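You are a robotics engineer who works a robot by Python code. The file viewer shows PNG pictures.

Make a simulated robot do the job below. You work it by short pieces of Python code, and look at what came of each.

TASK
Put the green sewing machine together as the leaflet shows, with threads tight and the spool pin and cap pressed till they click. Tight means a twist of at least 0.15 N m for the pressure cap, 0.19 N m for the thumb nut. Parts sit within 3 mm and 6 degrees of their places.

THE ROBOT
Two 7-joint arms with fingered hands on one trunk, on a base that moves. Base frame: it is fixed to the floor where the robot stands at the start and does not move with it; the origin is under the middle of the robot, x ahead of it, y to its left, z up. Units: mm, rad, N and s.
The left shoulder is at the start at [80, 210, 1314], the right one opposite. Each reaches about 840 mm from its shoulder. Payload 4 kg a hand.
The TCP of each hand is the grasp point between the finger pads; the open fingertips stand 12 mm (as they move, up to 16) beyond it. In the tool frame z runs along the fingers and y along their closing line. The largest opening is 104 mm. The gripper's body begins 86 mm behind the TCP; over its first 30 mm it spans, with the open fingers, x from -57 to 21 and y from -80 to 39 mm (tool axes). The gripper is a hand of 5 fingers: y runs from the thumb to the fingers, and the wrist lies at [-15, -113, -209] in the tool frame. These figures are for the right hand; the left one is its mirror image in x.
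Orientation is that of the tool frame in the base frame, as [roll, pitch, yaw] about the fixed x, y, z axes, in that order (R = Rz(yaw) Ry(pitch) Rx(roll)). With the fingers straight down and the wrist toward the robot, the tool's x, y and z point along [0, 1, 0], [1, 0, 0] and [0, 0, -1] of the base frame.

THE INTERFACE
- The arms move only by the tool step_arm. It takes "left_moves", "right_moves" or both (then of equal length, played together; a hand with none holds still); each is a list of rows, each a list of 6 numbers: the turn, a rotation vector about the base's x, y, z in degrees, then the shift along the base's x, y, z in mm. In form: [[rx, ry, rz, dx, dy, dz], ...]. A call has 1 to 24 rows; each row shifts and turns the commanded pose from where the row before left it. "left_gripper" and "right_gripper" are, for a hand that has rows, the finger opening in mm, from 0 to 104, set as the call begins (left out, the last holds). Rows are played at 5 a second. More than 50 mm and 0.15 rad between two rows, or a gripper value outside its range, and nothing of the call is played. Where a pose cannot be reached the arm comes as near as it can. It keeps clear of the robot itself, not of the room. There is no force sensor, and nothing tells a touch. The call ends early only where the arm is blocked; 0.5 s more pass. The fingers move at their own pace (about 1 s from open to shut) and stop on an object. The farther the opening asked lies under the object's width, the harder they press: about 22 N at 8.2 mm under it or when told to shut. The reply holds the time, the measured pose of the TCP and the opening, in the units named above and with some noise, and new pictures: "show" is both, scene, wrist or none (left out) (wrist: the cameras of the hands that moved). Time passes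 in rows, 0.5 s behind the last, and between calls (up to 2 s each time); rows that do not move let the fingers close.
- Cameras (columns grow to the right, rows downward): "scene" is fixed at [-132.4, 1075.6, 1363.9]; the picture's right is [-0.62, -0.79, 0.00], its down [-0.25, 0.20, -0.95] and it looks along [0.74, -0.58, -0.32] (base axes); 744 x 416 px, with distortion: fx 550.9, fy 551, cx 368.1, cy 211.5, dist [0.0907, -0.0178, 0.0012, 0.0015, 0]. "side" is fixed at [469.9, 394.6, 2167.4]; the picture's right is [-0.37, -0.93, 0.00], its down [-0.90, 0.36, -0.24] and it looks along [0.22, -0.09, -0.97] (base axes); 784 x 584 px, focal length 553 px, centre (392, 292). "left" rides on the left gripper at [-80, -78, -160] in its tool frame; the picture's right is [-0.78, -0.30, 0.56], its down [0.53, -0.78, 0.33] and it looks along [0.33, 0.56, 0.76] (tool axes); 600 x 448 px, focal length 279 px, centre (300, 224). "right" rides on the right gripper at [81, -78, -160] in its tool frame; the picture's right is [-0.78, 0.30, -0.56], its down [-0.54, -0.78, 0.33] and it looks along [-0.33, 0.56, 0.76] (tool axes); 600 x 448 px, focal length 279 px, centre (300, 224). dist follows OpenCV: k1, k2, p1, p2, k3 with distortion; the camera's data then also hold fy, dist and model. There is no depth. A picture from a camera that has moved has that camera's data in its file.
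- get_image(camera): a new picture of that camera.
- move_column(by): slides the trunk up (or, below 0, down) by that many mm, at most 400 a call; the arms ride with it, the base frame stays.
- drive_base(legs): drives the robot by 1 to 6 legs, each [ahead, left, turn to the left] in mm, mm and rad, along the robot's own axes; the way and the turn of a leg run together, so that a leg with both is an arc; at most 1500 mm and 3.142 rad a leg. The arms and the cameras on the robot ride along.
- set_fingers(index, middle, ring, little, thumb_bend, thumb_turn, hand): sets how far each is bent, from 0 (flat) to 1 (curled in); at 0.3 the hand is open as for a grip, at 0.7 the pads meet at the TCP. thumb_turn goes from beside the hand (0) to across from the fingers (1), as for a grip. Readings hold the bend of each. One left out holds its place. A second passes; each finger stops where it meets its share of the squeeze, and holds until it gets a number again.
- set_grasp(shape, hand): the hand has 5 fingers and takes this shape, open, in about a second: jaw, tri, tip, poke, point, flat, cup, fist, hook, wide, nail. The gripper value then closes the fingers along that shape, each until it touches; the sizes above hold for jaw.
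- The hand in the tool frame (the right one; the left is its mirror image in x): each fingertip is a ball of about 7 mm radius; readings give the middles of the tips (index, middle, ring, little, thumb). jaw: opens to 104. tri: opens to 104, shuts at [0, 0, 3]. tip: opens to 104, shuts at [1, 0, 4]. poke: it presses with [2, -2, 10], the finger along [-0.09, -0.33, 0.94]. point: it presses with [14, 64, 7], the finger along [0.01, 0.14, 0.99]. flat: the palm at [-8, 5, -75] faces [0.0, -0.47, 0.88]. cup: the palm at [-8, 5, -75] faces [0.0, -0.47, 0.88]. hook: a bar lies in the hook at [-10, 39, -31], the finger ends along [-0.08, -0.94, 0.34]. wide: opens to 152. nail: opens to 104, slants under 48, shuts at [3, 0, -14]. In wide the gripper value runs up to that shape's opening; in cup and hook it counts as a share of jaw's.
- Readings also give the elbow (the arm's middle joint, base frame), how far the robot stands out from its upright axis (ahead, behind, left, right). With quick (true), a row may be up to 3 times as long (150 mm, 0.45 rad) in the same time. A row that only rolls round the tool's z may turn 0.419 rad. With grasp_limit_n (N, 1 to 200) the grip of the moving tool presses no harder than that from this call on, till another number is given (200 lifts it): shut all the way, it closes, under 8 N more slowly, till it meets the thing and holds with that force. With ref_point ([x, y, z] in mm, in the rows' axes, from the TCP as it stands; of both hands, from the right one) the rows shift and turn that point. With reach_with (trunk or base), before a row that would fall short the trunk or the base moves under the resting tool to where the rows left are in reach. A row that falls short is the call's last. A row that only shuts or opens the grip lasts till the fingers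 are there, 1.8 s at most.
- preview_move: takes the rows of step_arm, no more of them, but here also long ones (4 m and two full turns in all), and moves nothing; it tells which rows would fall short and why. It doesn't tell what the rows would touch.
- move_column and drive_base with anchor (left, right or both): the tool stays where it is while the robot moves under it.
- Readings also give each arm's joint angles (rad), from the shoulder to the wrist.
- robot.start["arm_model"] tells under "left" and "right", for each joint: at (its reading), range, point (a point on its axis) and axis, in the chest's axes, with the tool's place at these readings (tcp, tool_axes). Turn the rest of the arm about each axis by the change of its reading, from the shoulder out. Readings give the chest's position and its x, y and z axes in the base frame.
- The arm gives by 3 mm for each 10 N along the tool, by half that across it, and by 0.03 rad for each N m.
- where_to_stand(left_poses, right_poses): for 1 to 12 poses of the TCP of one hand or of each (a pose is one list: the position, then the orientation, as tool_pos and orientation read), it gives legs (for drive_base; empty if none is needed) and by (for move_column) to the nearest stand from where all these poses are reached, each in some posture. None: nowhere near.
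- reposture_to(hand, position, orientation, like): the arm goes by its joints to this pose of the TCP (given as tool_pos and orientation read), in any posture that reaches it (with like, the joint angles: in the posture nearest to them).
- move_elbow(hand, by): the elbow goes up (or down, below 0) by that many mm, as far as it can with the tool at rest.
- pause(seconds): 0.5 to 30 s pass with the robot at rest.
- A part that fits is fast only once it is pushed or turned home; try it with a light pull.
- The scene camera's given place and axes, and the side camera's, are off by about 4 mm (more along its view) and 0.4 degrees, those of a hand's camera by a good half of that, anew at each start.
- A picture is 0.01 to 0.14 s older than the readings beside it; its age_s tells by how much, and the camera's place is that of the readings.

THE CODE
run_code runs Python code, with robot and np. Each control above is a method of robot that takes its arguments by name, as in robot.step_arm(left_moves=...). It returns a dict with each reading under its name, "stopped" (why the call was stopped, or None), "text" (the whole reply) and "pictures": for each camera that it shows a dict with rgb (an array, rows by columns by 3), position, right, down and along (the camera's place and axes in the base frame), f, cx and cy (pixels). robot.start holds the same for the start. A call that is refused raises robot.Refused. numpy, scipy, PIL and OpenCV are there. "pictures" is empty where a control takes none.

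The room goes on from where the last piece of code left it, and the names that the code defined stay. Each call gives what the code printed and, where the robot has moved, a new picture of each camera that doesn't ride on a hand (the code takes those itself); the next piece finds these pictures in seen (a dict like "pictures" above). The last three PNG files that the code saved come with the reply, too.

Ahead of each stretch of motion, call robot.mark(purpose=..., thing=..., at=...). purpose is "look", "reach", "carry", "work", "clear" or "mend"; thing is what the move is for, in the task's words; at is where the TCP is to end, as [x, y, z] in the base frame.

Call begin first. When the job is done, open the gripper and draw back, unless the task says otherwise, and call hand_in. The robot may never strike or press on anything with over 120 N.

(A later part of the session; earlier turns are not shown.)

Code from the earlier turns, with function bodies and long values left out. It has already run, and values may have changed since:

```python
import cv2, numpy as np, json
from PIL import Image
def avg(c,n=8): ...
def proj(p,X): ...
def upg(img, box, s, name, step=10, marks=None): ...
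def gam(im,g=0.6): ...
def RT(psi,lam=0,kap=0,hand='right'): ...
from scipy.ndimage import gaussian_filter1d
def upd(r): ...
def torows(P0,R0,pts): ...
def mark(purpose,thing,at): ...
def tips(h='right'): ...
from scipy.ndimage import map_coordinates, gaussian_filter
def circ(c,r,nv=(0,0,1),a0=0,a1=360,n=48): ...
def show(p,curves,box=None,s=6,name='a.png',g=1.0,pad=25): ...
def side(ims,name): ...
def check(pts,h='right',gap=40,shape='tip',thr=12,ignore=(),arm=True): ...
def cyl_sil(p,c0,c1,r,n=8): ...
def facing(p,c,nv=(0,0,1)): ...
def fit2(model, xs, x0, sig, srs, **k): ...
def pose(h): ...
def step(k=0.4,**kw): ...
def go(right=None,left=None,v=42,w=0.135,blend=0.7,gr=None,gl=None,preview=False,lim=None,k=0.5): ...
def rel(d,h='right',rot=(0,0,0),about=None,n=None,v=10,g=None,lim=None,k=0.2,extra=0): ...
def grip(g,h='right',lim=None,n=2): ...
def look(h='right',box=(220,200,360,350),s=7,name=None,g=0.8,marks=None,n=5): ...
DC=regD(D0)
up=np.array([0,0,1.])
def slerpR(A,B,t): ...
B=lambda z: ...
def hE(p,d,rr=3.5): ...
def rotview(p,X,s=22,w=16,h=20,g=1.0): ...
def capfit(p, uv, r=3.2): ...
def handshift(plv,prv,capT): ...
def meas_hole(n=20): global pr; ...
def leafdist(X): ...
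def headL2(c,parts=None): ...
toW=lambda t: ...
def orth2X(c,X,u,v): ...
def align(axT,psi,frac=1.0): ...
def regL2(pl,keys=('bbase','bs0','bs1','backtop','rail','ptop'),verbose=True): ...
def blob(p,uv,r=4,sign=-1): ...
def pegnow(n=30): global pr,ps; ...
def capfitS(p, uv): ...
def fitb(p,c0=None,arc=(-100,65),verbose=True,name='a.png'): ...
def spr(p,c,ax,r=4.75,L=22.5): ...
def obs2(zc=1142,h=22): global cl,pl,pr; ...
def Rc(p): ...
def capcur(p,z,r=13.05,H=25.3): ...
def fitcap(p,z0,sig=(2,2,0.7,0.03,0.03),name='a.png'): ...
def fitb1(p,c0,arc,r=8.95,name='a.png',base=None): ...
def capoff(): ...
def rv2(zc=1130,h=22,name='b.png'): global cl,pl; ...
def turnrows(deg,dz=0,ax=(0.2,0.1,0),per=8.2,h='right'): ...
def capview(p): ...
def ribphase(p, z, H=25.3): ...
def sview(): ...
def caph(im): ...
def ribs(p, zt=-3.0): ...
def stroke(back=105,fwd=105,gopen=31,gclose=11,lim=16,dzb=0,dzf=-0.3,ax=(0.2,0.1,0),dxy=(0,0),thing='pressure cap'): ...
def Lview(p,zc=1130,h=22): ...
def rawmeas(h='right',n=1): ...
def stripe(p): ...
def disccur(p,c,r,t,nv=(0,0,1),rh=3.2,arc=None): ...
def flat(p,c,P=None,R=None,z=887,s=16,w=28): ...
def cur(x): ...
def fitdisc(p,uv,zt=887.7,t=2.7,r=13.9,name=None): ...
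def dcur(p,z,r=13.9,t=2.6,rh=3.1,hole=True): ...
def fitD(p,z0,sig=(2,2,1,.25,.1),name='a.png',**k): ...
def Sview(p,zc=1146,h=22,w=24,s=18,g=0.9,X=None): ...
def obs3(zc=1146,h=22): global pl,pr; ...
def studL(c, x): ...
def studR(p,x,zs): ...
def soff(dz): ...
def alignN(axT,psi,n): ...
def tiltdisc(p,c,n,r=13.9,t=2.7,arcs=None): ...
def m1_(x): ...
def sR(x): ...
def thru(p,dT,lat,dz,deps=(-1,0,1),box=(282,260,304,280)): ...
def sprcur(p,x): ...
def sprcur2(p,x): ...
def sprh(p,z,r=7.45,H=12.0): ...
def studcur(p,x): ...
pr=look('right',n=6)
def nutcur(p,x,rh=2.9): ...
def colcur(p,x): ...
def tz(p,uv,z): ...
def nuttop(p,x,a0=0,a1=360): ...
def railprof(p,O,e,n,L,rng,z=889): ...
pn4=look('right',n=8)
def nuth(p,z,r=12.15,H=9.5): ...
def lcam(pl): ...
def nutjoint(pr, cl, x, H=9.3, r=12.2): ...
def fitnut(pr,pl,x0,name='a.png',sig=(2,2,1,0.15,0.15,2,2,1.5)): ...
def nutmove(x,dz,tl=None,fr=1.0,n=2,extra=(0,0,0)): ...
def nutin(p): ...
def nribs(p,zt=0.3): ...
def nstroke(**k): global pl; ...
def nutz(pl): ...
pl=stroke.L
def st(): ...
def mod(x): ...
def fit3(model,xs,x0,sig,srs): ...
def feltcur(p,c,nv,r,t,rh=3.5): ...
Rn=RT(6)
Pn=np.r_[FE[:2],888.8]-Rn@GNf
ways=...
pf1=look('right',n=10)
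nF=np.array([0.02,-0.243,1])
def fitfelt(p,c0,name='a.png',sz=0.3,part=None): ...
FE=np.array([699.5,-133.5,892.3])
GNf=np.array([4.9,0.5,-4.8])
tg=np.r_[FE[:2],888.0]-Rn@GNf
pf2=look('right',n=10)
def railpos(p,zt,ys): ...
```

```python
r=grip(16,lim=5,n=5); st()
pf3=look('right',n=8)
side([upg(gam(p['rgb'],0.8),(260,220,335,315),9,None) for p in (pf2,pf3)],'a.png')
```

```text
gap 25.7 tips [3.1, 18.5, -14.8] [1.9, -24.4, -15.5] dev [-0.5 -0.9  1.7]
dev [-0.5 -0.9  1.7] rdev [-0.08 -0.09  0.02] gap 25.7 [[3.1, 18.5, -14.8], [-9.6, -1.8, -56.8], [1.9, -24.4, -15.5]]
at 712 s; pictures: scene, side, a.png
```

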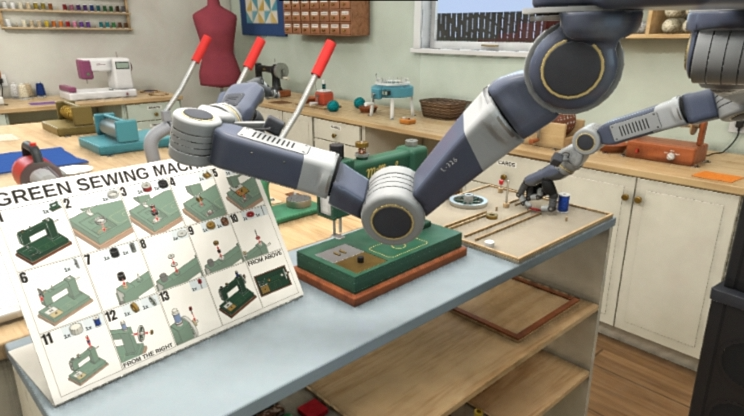

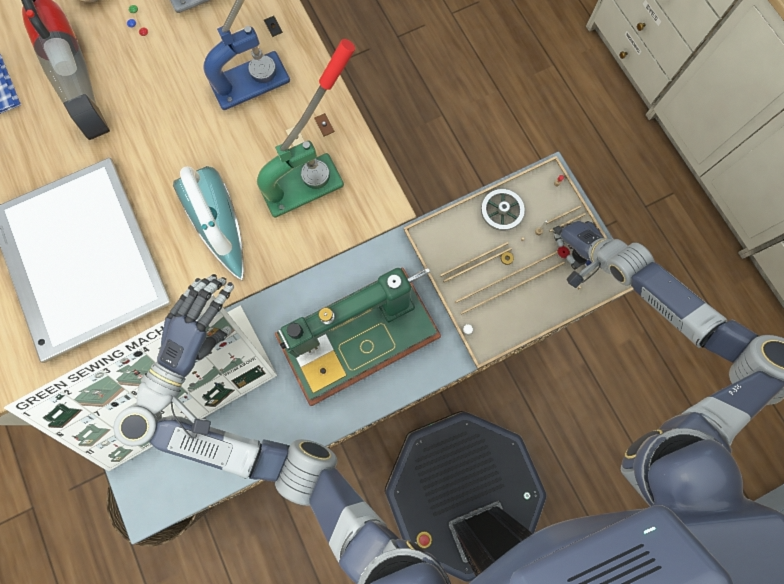

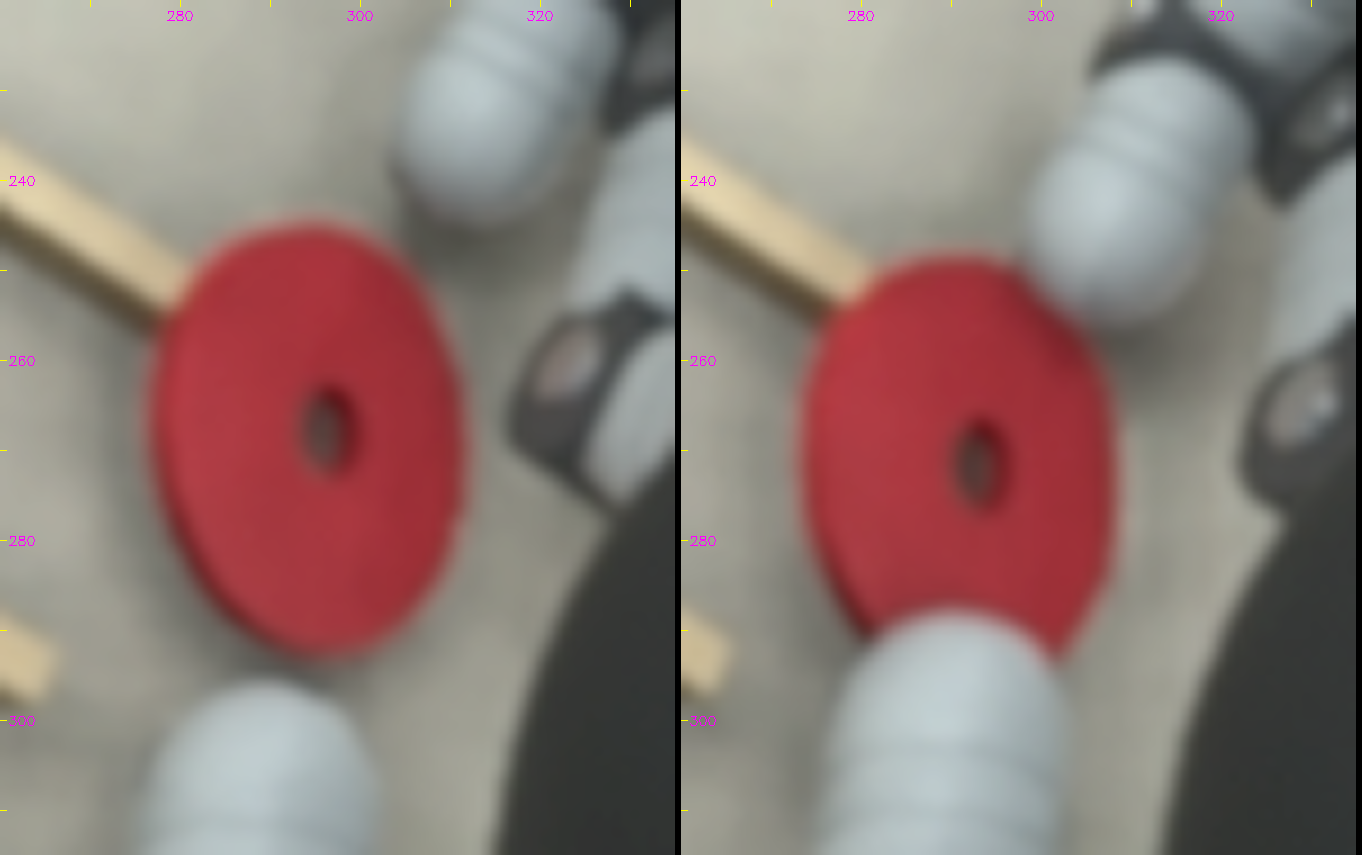

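```python
mark('carry','red felt',[722,294,1124])
rel([0,0,18],n=3,k=0.1,extra=3); st()
pf4=look('right',n=8)
side([upg(gam(p['rgb'],0.8),(255,225,330,320),9,None) for p in (pf3,pf4)],'a.png')
```

```text
est [ 699.5 -138.5  901.3] dev [-0.2 -0.8  0.7] [-0.07  0.    0.04] gap 25.1
dev [-0.1 -0.7  0.6] rdev [-0.06  0.    0.04] gap 25.1 [[2.1, 18.1, -13.1], [-9.6, -1.8, -56.8], [2.1, -22.8, -14.9]]
at 713 s; pictures: scene, side, a.png
```

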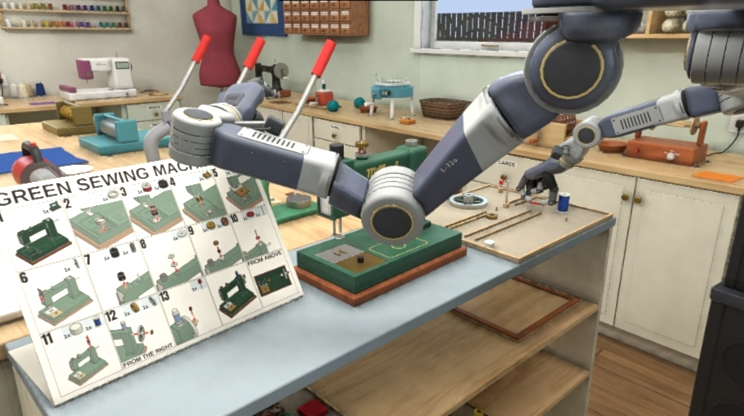

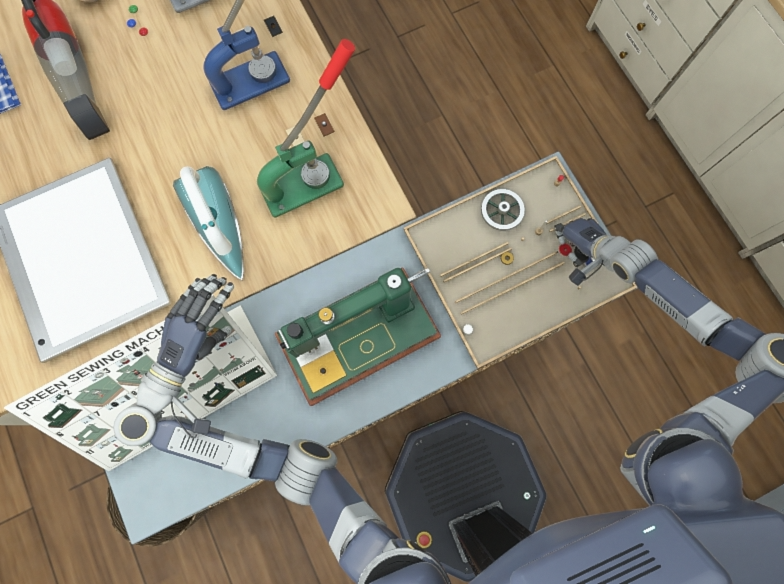

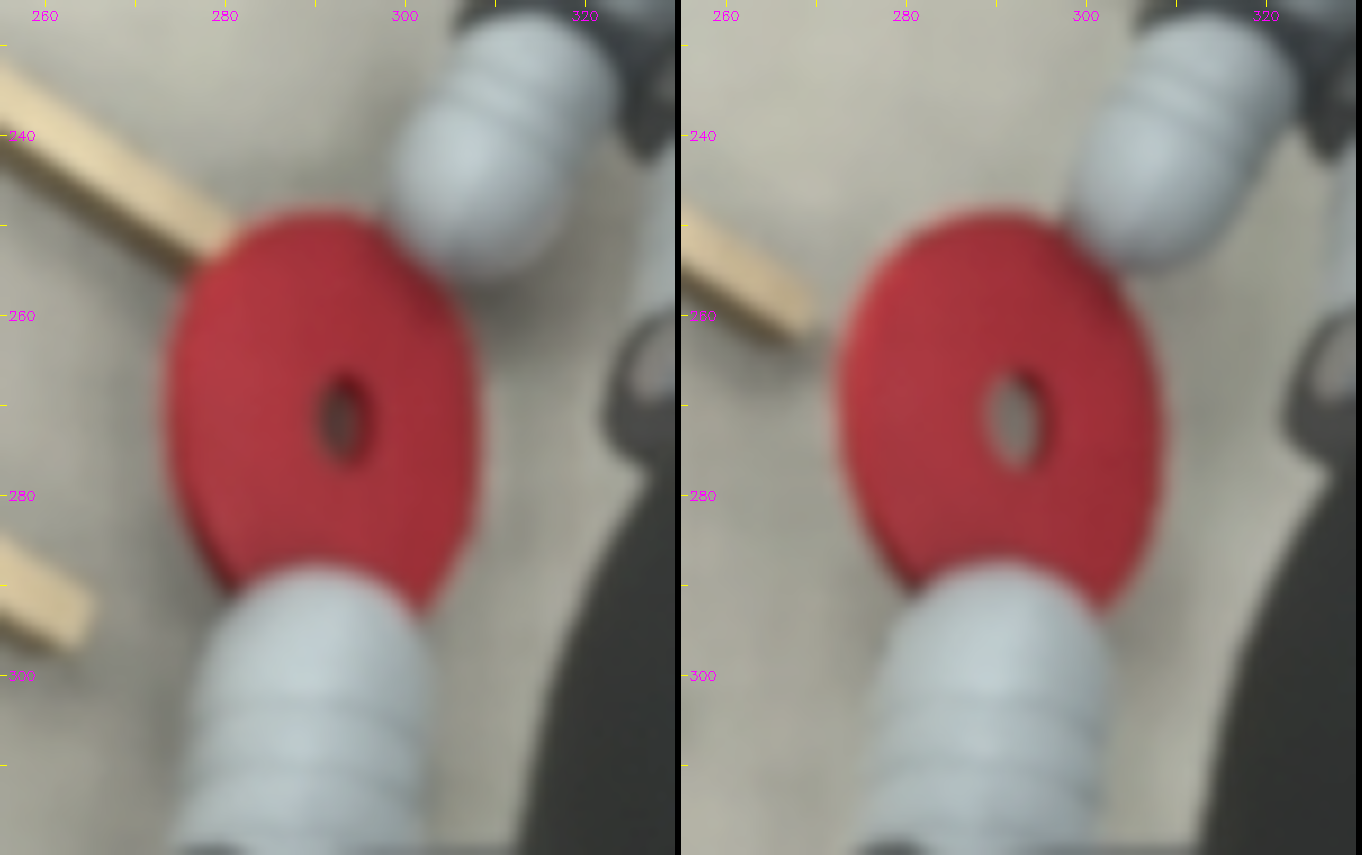

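```python
def felth(p,z,r=15.8,t=2.5):
    P_,R_=p['tool']; nv=R_@np.array([z[3],z[4],-1.]); nv/=np.linalg.norm(nv); c=P_+R_@z[:3]; f=facing(p,c,nv)
    return [circ(c,r,nv,f+150,f+190,8),circ(c,r,nv,f+95,f+148,8),circ(c,r,nv,f+235,f+265,6),circ(c-t*nv,r,nv,f-85,f+15,20),circ(c,3.5,nv,f-70,f+70,6),circ(c-t*nv,3.5,nv,f+110,f+250,6)]
upd(robot.pause(seconds=2)); st()
pf5=look('right',n=10); ims=[]
z0=np.array([5.5,-1.5,-7,-0.2,0])
for p in (pf3,pf4,pf5):
    zF=fit2(lambda z:[(p,e) for e in felth(p,z)],z0,z0,[2,2,1.0,0.2,0.1],(3,2,1.2)); print(zF.round(3),fit2.info)
    ims.append(show(p,felth(p,zF),box=(265,240,320,300),s=10,name=None,g=0.8))
side(ims,'a.png')
```

```text
dev [-0.2 -0.8  0.6] rdev [-0.06  0.    0.04] gap 25.3 [[3.0, 17.9, -14.3], [-9.6, -1.8, -56.8], [0.9, -23.4, -13.5]]
[ 5.235 -1.517 -5.919 -0.28   0.018] (52, 0.23)
[ 5.334 -1.379 -5.561 -0.244  0.02 ] (52, 0.14)
[ 5.026 -1.918 -5.943 -0.238  0.011] (54, 0.17)
at 715 s; pictures: scene, side, a.png
```

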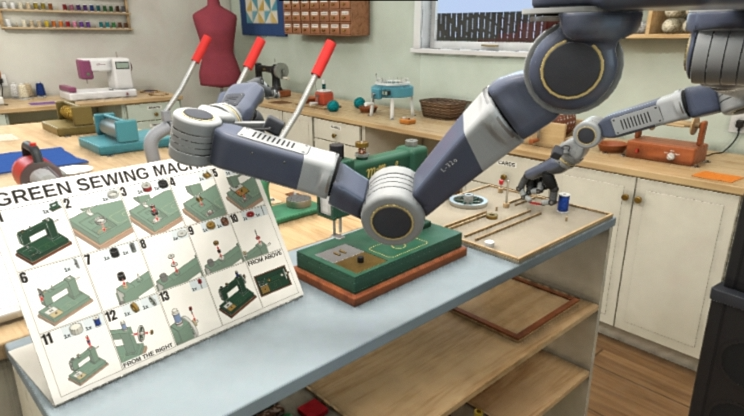

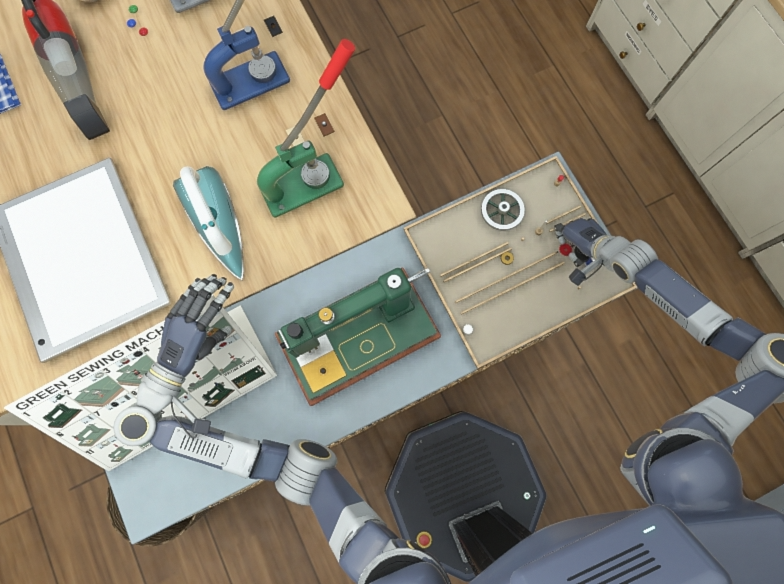

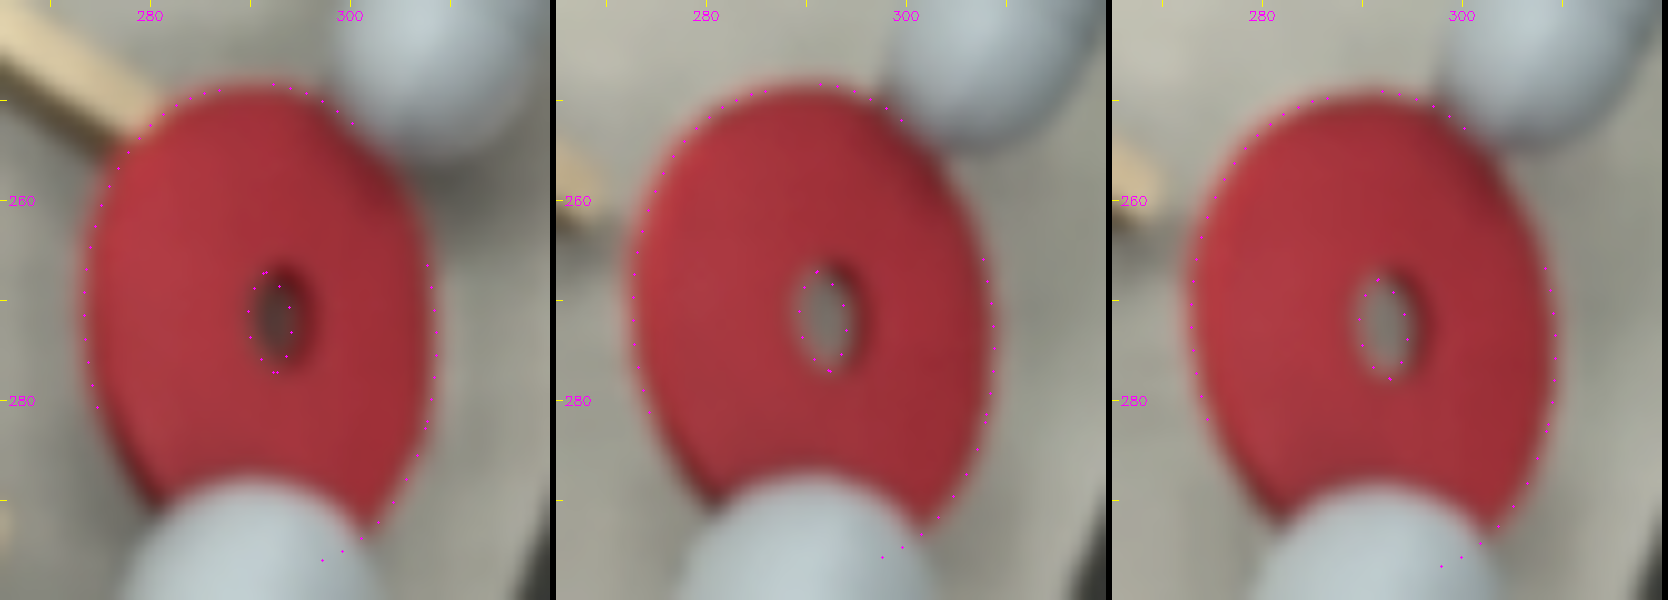

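```python
nFh=np.array([-0.24,0.01,-1]); Rp=alignN(nFh,18,up)
Gfb=np.array([5.6,-2.0,-4.0])
BS=np.array([721.5,294.4,1128.8])
P0,R0=pose('right')
Pend=BS+6*up-Rp@Gfb
ways=[(P0+[0,5,100],slerpR(R0,Rp,0.08),30),(np.array([705,-30,1100.]),slerpR(R0,Rp,0.35),40),(np.array([715,150,1165.]),slerpR(R0,Rp,0.8),40),(Pend+[0,-25,22],Rp,32),(Pend,Rp,12)]
pts=go(right=ways,preview=True); check(pts['right'],gap=30,shape='tip',thr=20,ignore=('felt','table'))
```

```text
20 every row is in reach
right 
clear 20 ikerr 0.0 {'index/boss': (np.float64(1.7), 19), 'thumb/pillar': (np.float64(2.3), 19), 'thumb/boss': (np.float64(-3.9), 19), 'index/pillar': (np.float64(3.2), 19)} [ 0.11  1.78 -1.73  1.44  1.12 -1.29  1.05]
at 715 s; pictures: scene, side
```

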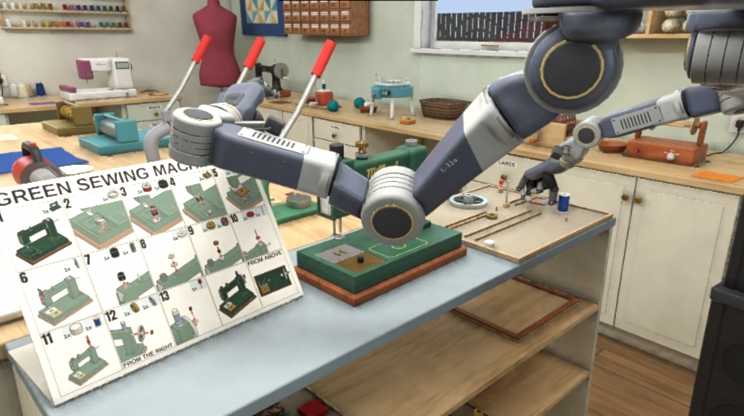

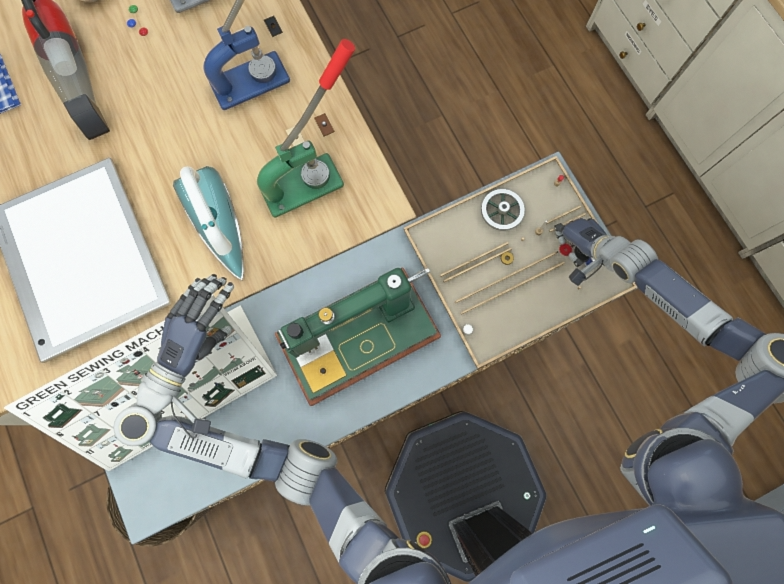

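```python
plB=avg('left',16); clB=lcam(plB)
po=avg('side',16); dO=dict(DC); dO['rgb']=po['rgb']; dO['f32']=po['f32']
def bosscur(p,x,H=7):
    c=np.array(x[:3]); f=facing(p,c); r=x[3]
    return [circ(c,r,(0,0,1),f+100,f+260,14),circ(c,r,(0,0,1),f-70,f+70,14)]+cyl_sil(p,c-H*up,c-1*up,r,6)
B0=np.array([722.3,293.8,1126.6,16.0])
def mod(x): return [(clB,e) for e in bosscur(clB,x)]+[(dO,circ(x[:3]+np.r_[x[4:6],0],x[3],n=36))]
xb=fit2(mod,np.r_[B0,0,0],np.r_[B0,0,0],[2,2,2,2,0.7,0.7],(2.5,1.8,1.2)); print(xb.round(2),fit2.info)
side([show(clB,bosscur(clB,xb)+[circ(xb[:3],3.2,n=12)],s=14,name=None,pad=10),show(dO,[circ(xb[:3]+np.r_[xb[4:6],0],xb[3],n=36),circ(xb[:3]+np.r_[xb[4:6],0],3.2,n=12)],s=20,name=None,pad=6)],'a.png')
BL=xb[:3].copy(); dB=BL-clB['position']; dB[2]=0; dB/=np.linalg.norm(dB); eB=np.cross(dB,up); print(dB,eB)
Image.fromarray(Sview(plB,1130,h=30,w=35,s=12,X=BL)).save('b.png')
```

```text
[ 722.28  294.34 1124.58   13.13    0.7     0.21] (69, 0.09)
[ 0.308 -0.951  0.   ] [-0.951 -0.308  0.   ]
at 715 s; pictures: a.png, b.png
```

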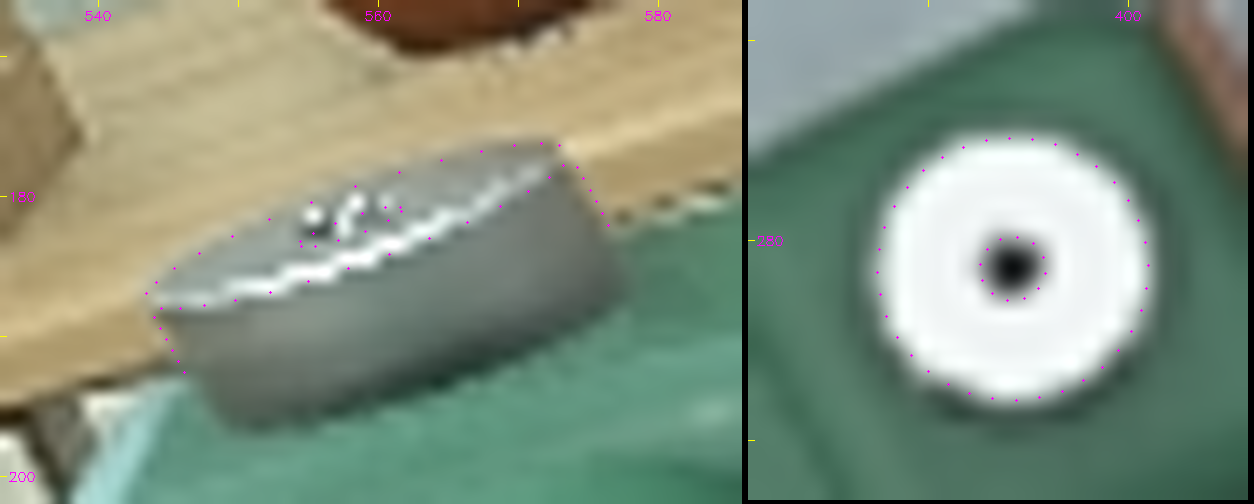

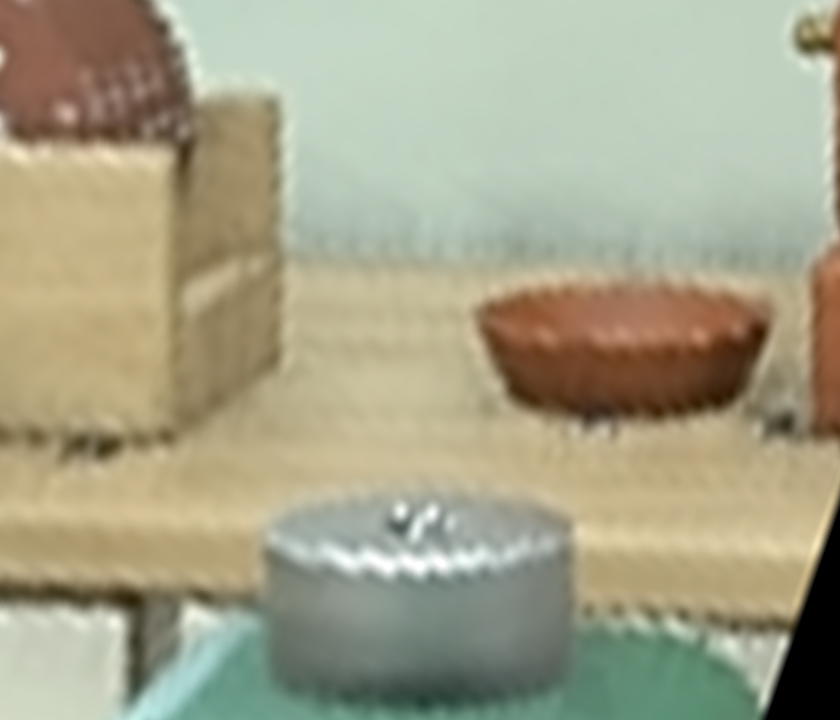

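```python
BL=np.array([722.3,294.3,1125.0])
BS=np.array([721.5,294.6,1127.3]); Pend=BS+6*up-Rp@Gfb
ways=[(P0+[0,5,100],slerpR(R0,Rp,0.08),30),(np.array([705,-30,1100.]),slerpR(R0,Rp,0.35),40),(np.array([715,150,1165.]),slerpR(R0,Rp,0.8),40),(Pend+[0,-25,22],Rp,32),(Pend,Rp,12)]
go(right=ways,k=0.3); st()
def obsB(zc=1126,h=22,w=34,s=13,box=(250,230,335,315)):
    global pr,pl
    pr=look('right',n=8); upg(gam(pr['rgb'],0.85),box,9,'a.png'); pl=avg('left',8); Image.fromarray(Sview(pl,zc,h=h,w=w,s=s,X=BL)).save('b.png')
obsB()
```

```text
right n 20 at [ 723.6  287.9 1131.3] err [-1.8 -1.3  0.6] [ 0.16  0.02 -0.15] gap 24.4 q [ 0.12  1.74 -1.67  1.46  1.07 -1.34  1.04] elb [ 547.  -12. 1368.]
dev [-1.3 -0.9  0.4] rdev [ 0.11  0.01 -0.1 ] gap 24.4 [[2.9, 17.1, -14.3], [-9.6, -1.8, -56.8], [1.6, -24.6, -13.9]]
at 720 s; pictures: scene, side, a.png, b.png
```

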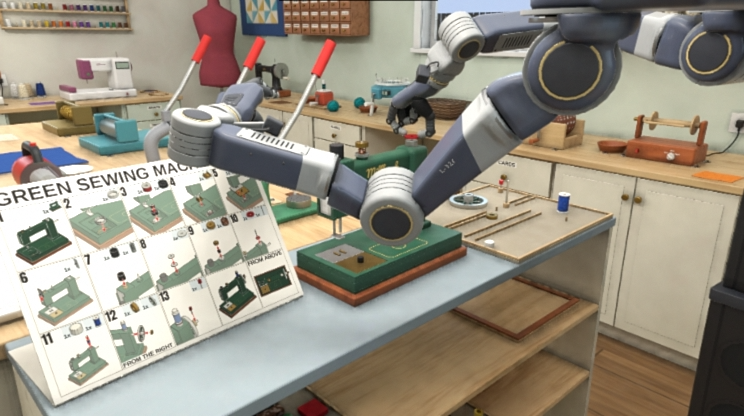

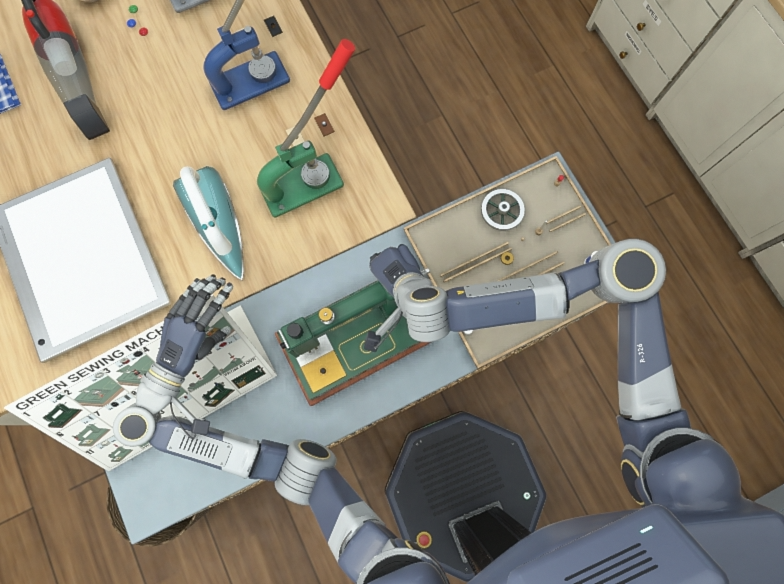

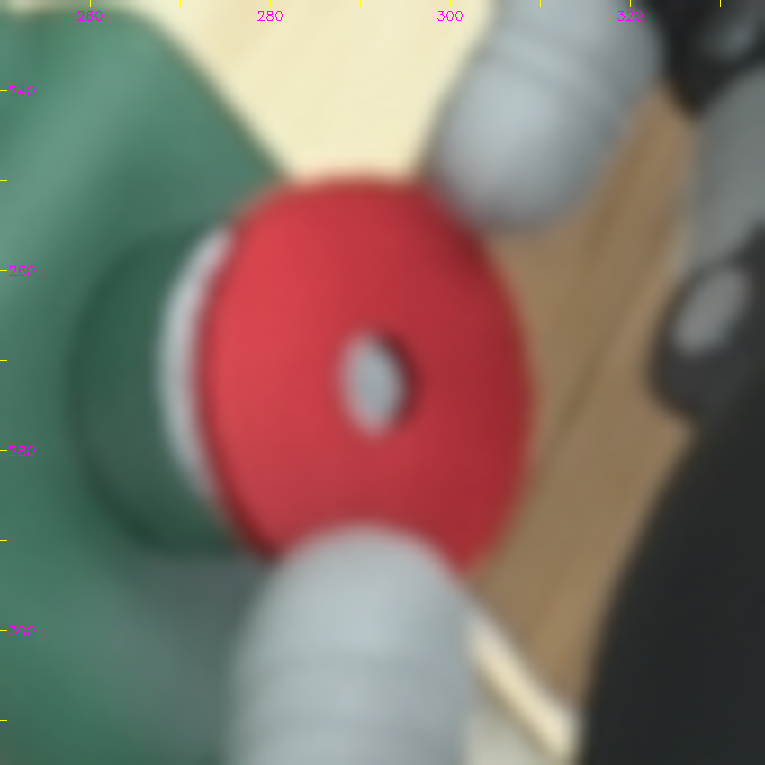

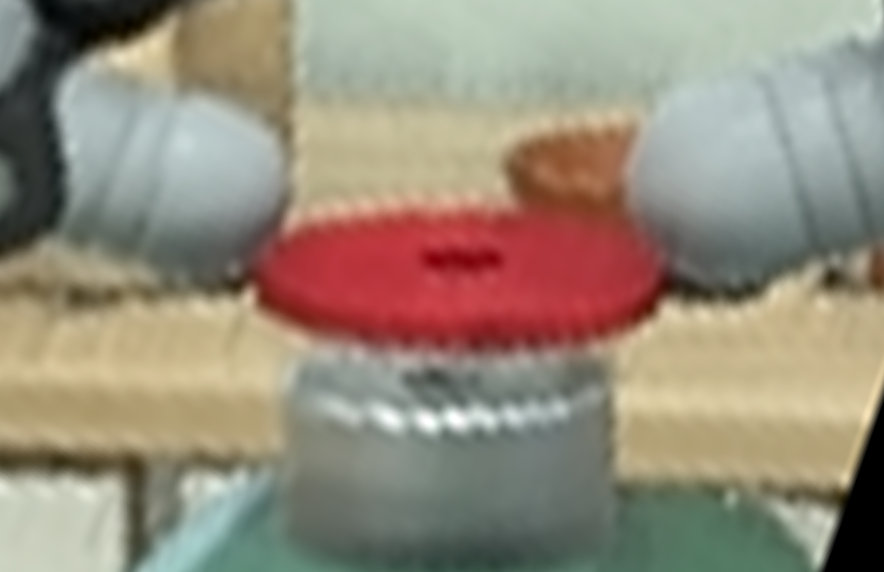

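```python
def feltjoint(pr,cl,x):
    # x: felt bottom centre from boss top (3), tilt (2), right frame shift (3), left shift lat, z (2)
    ax=np.array([x[3],x[4],1.]); ax/=np.linalg.norm(ax); bl=BL+x[8]*eB+x[9]*up; br=BL+x[5:8]; r=15.8
    cb=bl+x[:3]; ct=cb+2.5*ax; fl=facing(cl,ct,ax)
    L=[circ(cb,r,ax,fl-80,fl+80,24),circ(ct,r,ax,fl+125,fl+235,16),circ(bl-0.6*up,13.1,(0,0,1),fl-65,fl+65,12)]+cyl_sil(cl,bl-6*up,bl-1.5*up,13.1,6)
    cb=br+x[:3]; ct=cb+2.5*ax; f=facing(pr,ct,ax)
    Rr=[circ(ct,r,ax,f+150,f+185,8),circ(ct,r,ax,f+100,f+148,8),circ(ct,r,ax,f+235,f+265,6),circ(cb,r,ax,f-85,f+25,20),circ(ct,3.5,ax,f-70,f+70,6),circ(cb,3.5,ax,f+110,f+250,6)]
    D=[circ(br-0.7*up,13.1,(0,0,1),f-feltjoint.a,f+feltjoint.a,12),circ(br-11*up,13.1,(0,0,1),f-75,f+75,20)]
    return L,Rr,D
feltjoint.a=45
def fitfeltj(pr,pl,x0,sig=(2,2,1,0.15,0.15,2,2,1.5,1,1),name='a.png'):
    cl=lcam(pl)
    def mod(x):
        L,Rr,D=feltjoint(pr,cl,x); return [(cl,e) for e in L]+[(pr,e) for e in Rr+D]
    x=fit2(mod,x0,x0,sig,(2.5,1.8,1.2)); L,Rr,D=feltjoint(pr,cl,x)
    print('lat',round(x[:3]@eB,2),'dep',round(x[:3]@dB,2),'dz',round(x[2],2),'tilt lat,dep',np.degrees([x[3:5]@eB[:2],x[3:5]@dB[:2]]).round(1),'off',x[5:].round(1),fit2.info)
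    side([show(cl,L,s=14,name=None,pad=8),show(pr,Rr+D,s=12,name=None,pad=6,g=0.8)],name)
    return x
xk=fitfeltj(pr,pl,np.r_[0.9*eB+7*up,0,0,BS-BL,0.6,0])
```

```text
lat 0.72 dep 1.08 dz 6.47 tilt lat,dep [ 0.4 -3. ] off [-0.8  1.1  0.8  0.5  0.2] (146, 0.18)
at 720 s; pictures: a.png
```

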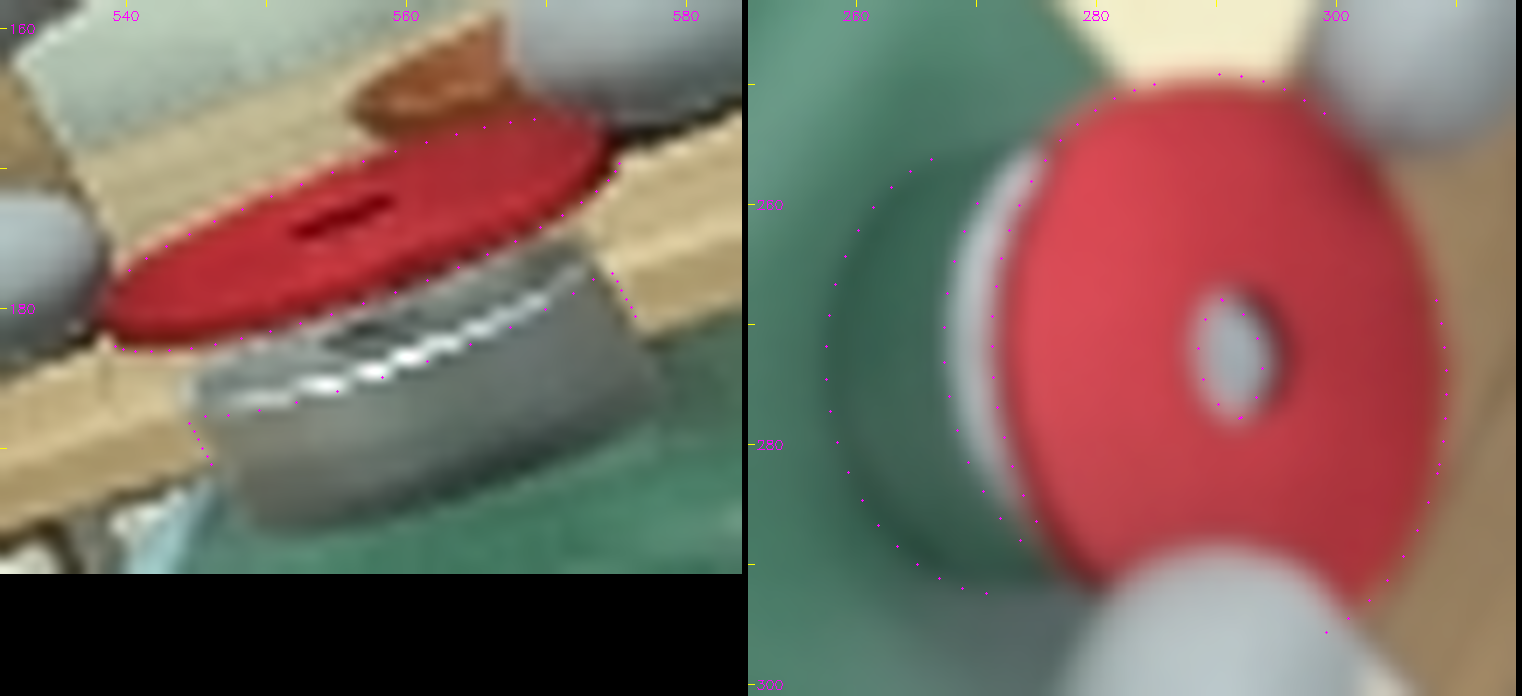

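```python
def feltmove(x,dz,n=2,tilt=0.85):
    P_,R_=pose('right'); rot=np.degrees(np.cross(np.r_[x[3:5],0],up))*tilt
    rel(-np.r_[x[:2],0]+dz*up,rot=rot,about=R_@np.array([4.5,-2,-4.0]),n=n,k=0)
feltmove(xk,-5.3)
obsB(); feltjoint.a=25
xk2=fitfeltj(pr,pl,np.r_[1.2*up,0,0,xk[5:]])
```

```text
est [ 725.2  290.2 1125.4] dev [ 0.5 -1.7  0.5] [ 0.06 -0.04  0.3 ] gap 24.4
lat -0.47 dep 0.23 dz 1.89 tilt lat,dep [ 0.9 -0.8] off [-2.3  2.1  0.8  0.5  0.1] (145, 0.2)
at 721 s; pictures: scene, side, b.png, a.png
```

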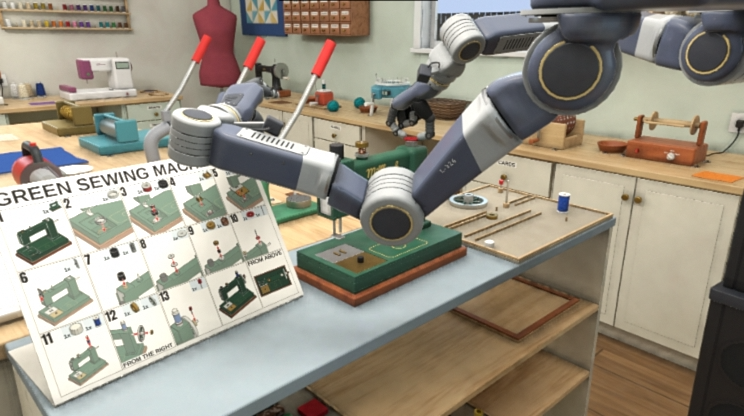

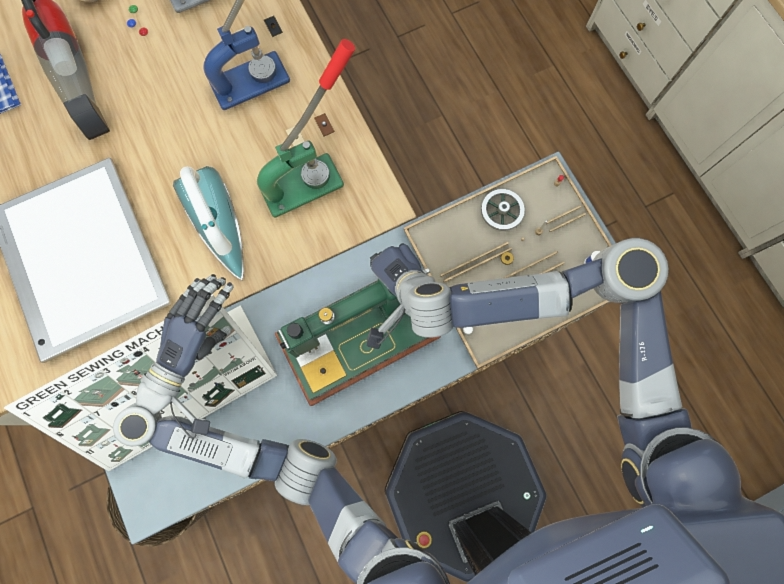

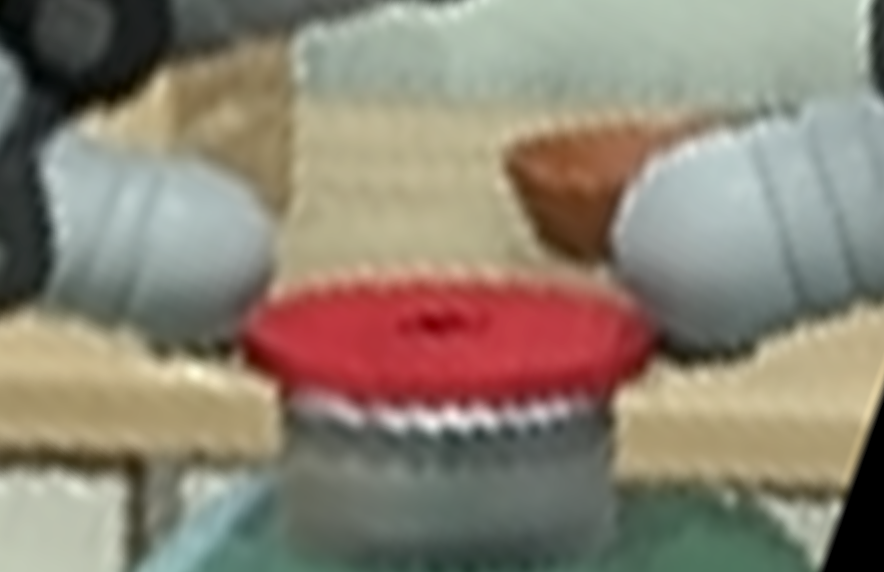

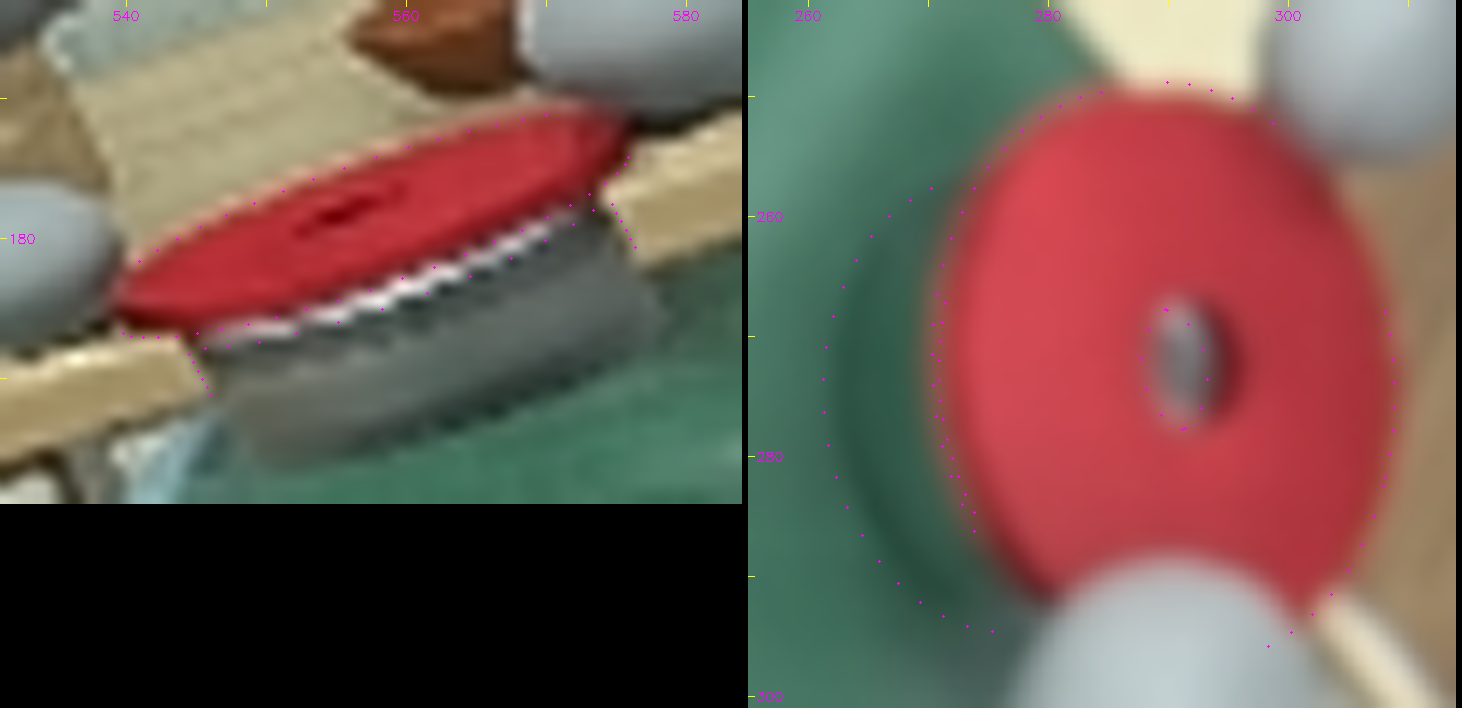

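```python
rel(0.4*eB-0.3*dB-2.0*up,n=1,k=0)
obsB()
xk3=fitfeltj(pr,pl,np.r_[0.1*up,0,0,xk2[5:]])
```

```text
est [ 724.7  290.3 1123.4] dev [ 0.1 -1.6  1.7] [ 0.08 -0.12  0.17] gap 24.6
lat 0.0 dep -0.94 dz 0.55 tilt lat,dep [-0.  -0.4] off [-2.2  1.6  0.7  0.6  0.4] (140, 0.15)
at 722 s; pictures: scene, side, b.png, a.png
```

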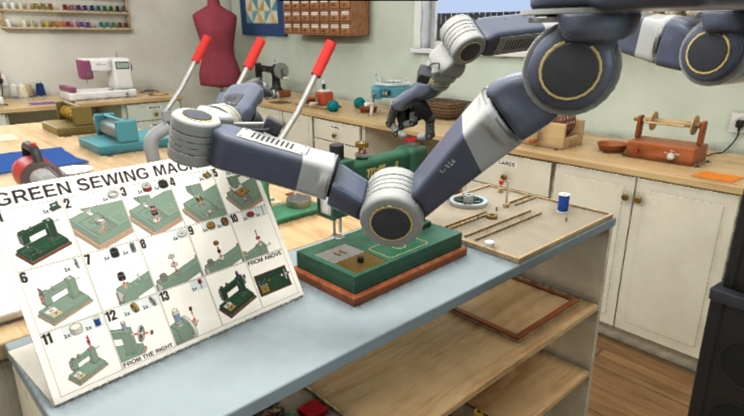

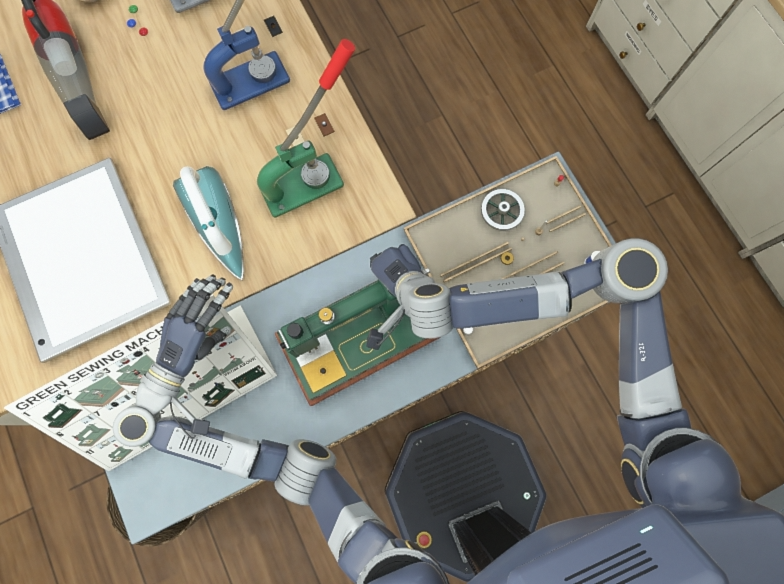

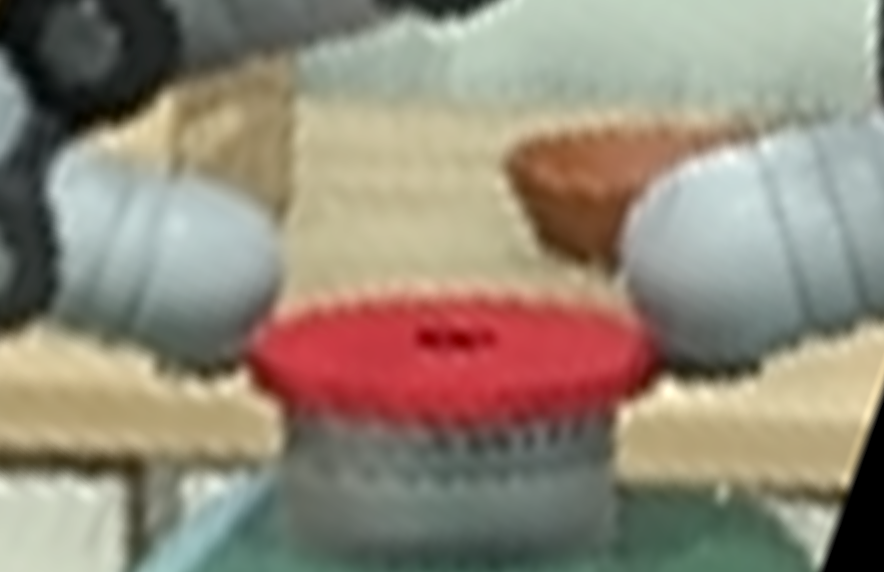

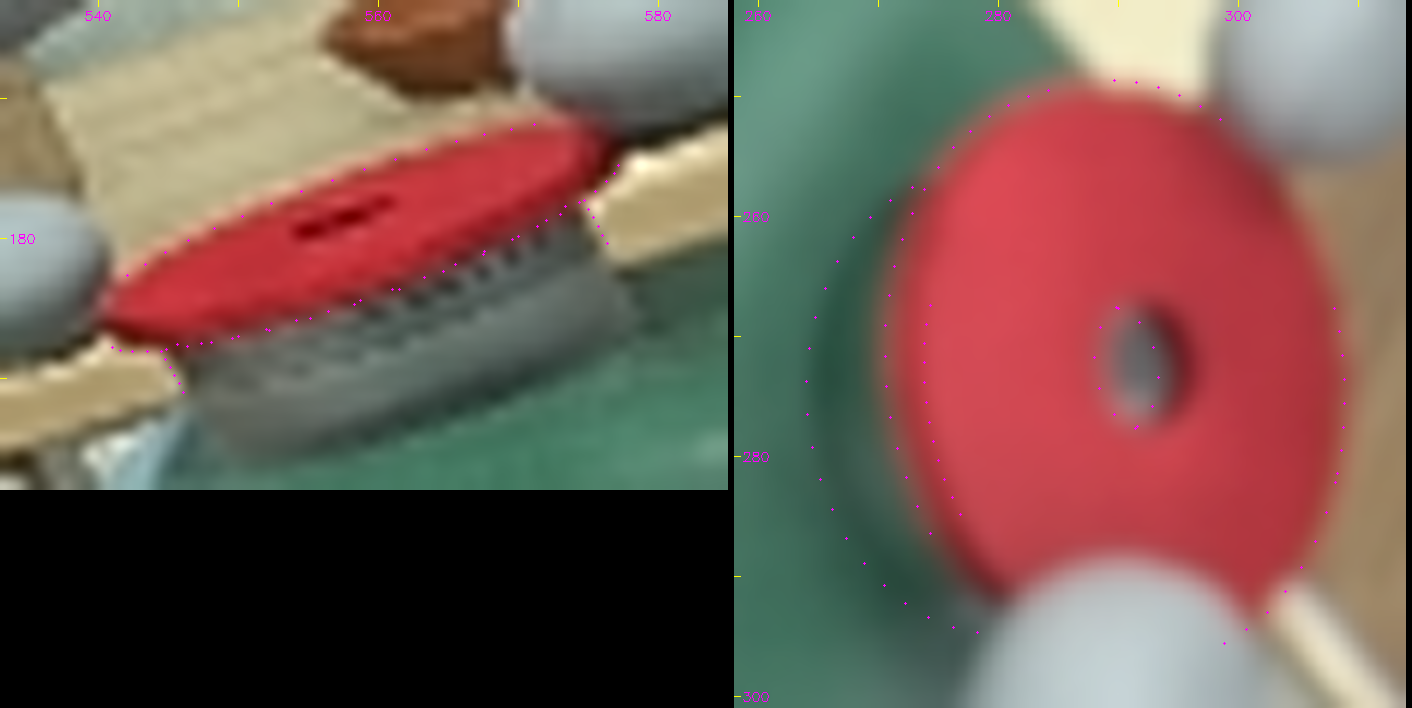

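```python
P0,R0=pose('right'); R1_=RT(18)
mark('clear','red felt',P0+34*up)
rows=[[0.]*6,[0,0,0,0,0,1.5]]+torows(P0,R0,[(P0+z*up,slerpR(R0,R1_,t)) for z,t in ((9,0.15),(22,0.6),(34,1.0))])
r=step(k=0.3,right_moves=rows,right_gripper=44,grasp_limit_n=200); st()
obsB(box=(235,240,315,320))
po=avg('side',12); upg(po['rgb'],(375,262,415,302),18,'c.png')
```

```text
dev [ 0.4  0.4 -0. ] rdev [-0.02  0.08  0.11] gap 43.2 [[0.9, 29.2, -13.1], [-8.8, -4.1, -46.5], [0.3, -29.9, -14.5]]
at 724 s; pictures: scene, side, a.png, b.png, c.png
```

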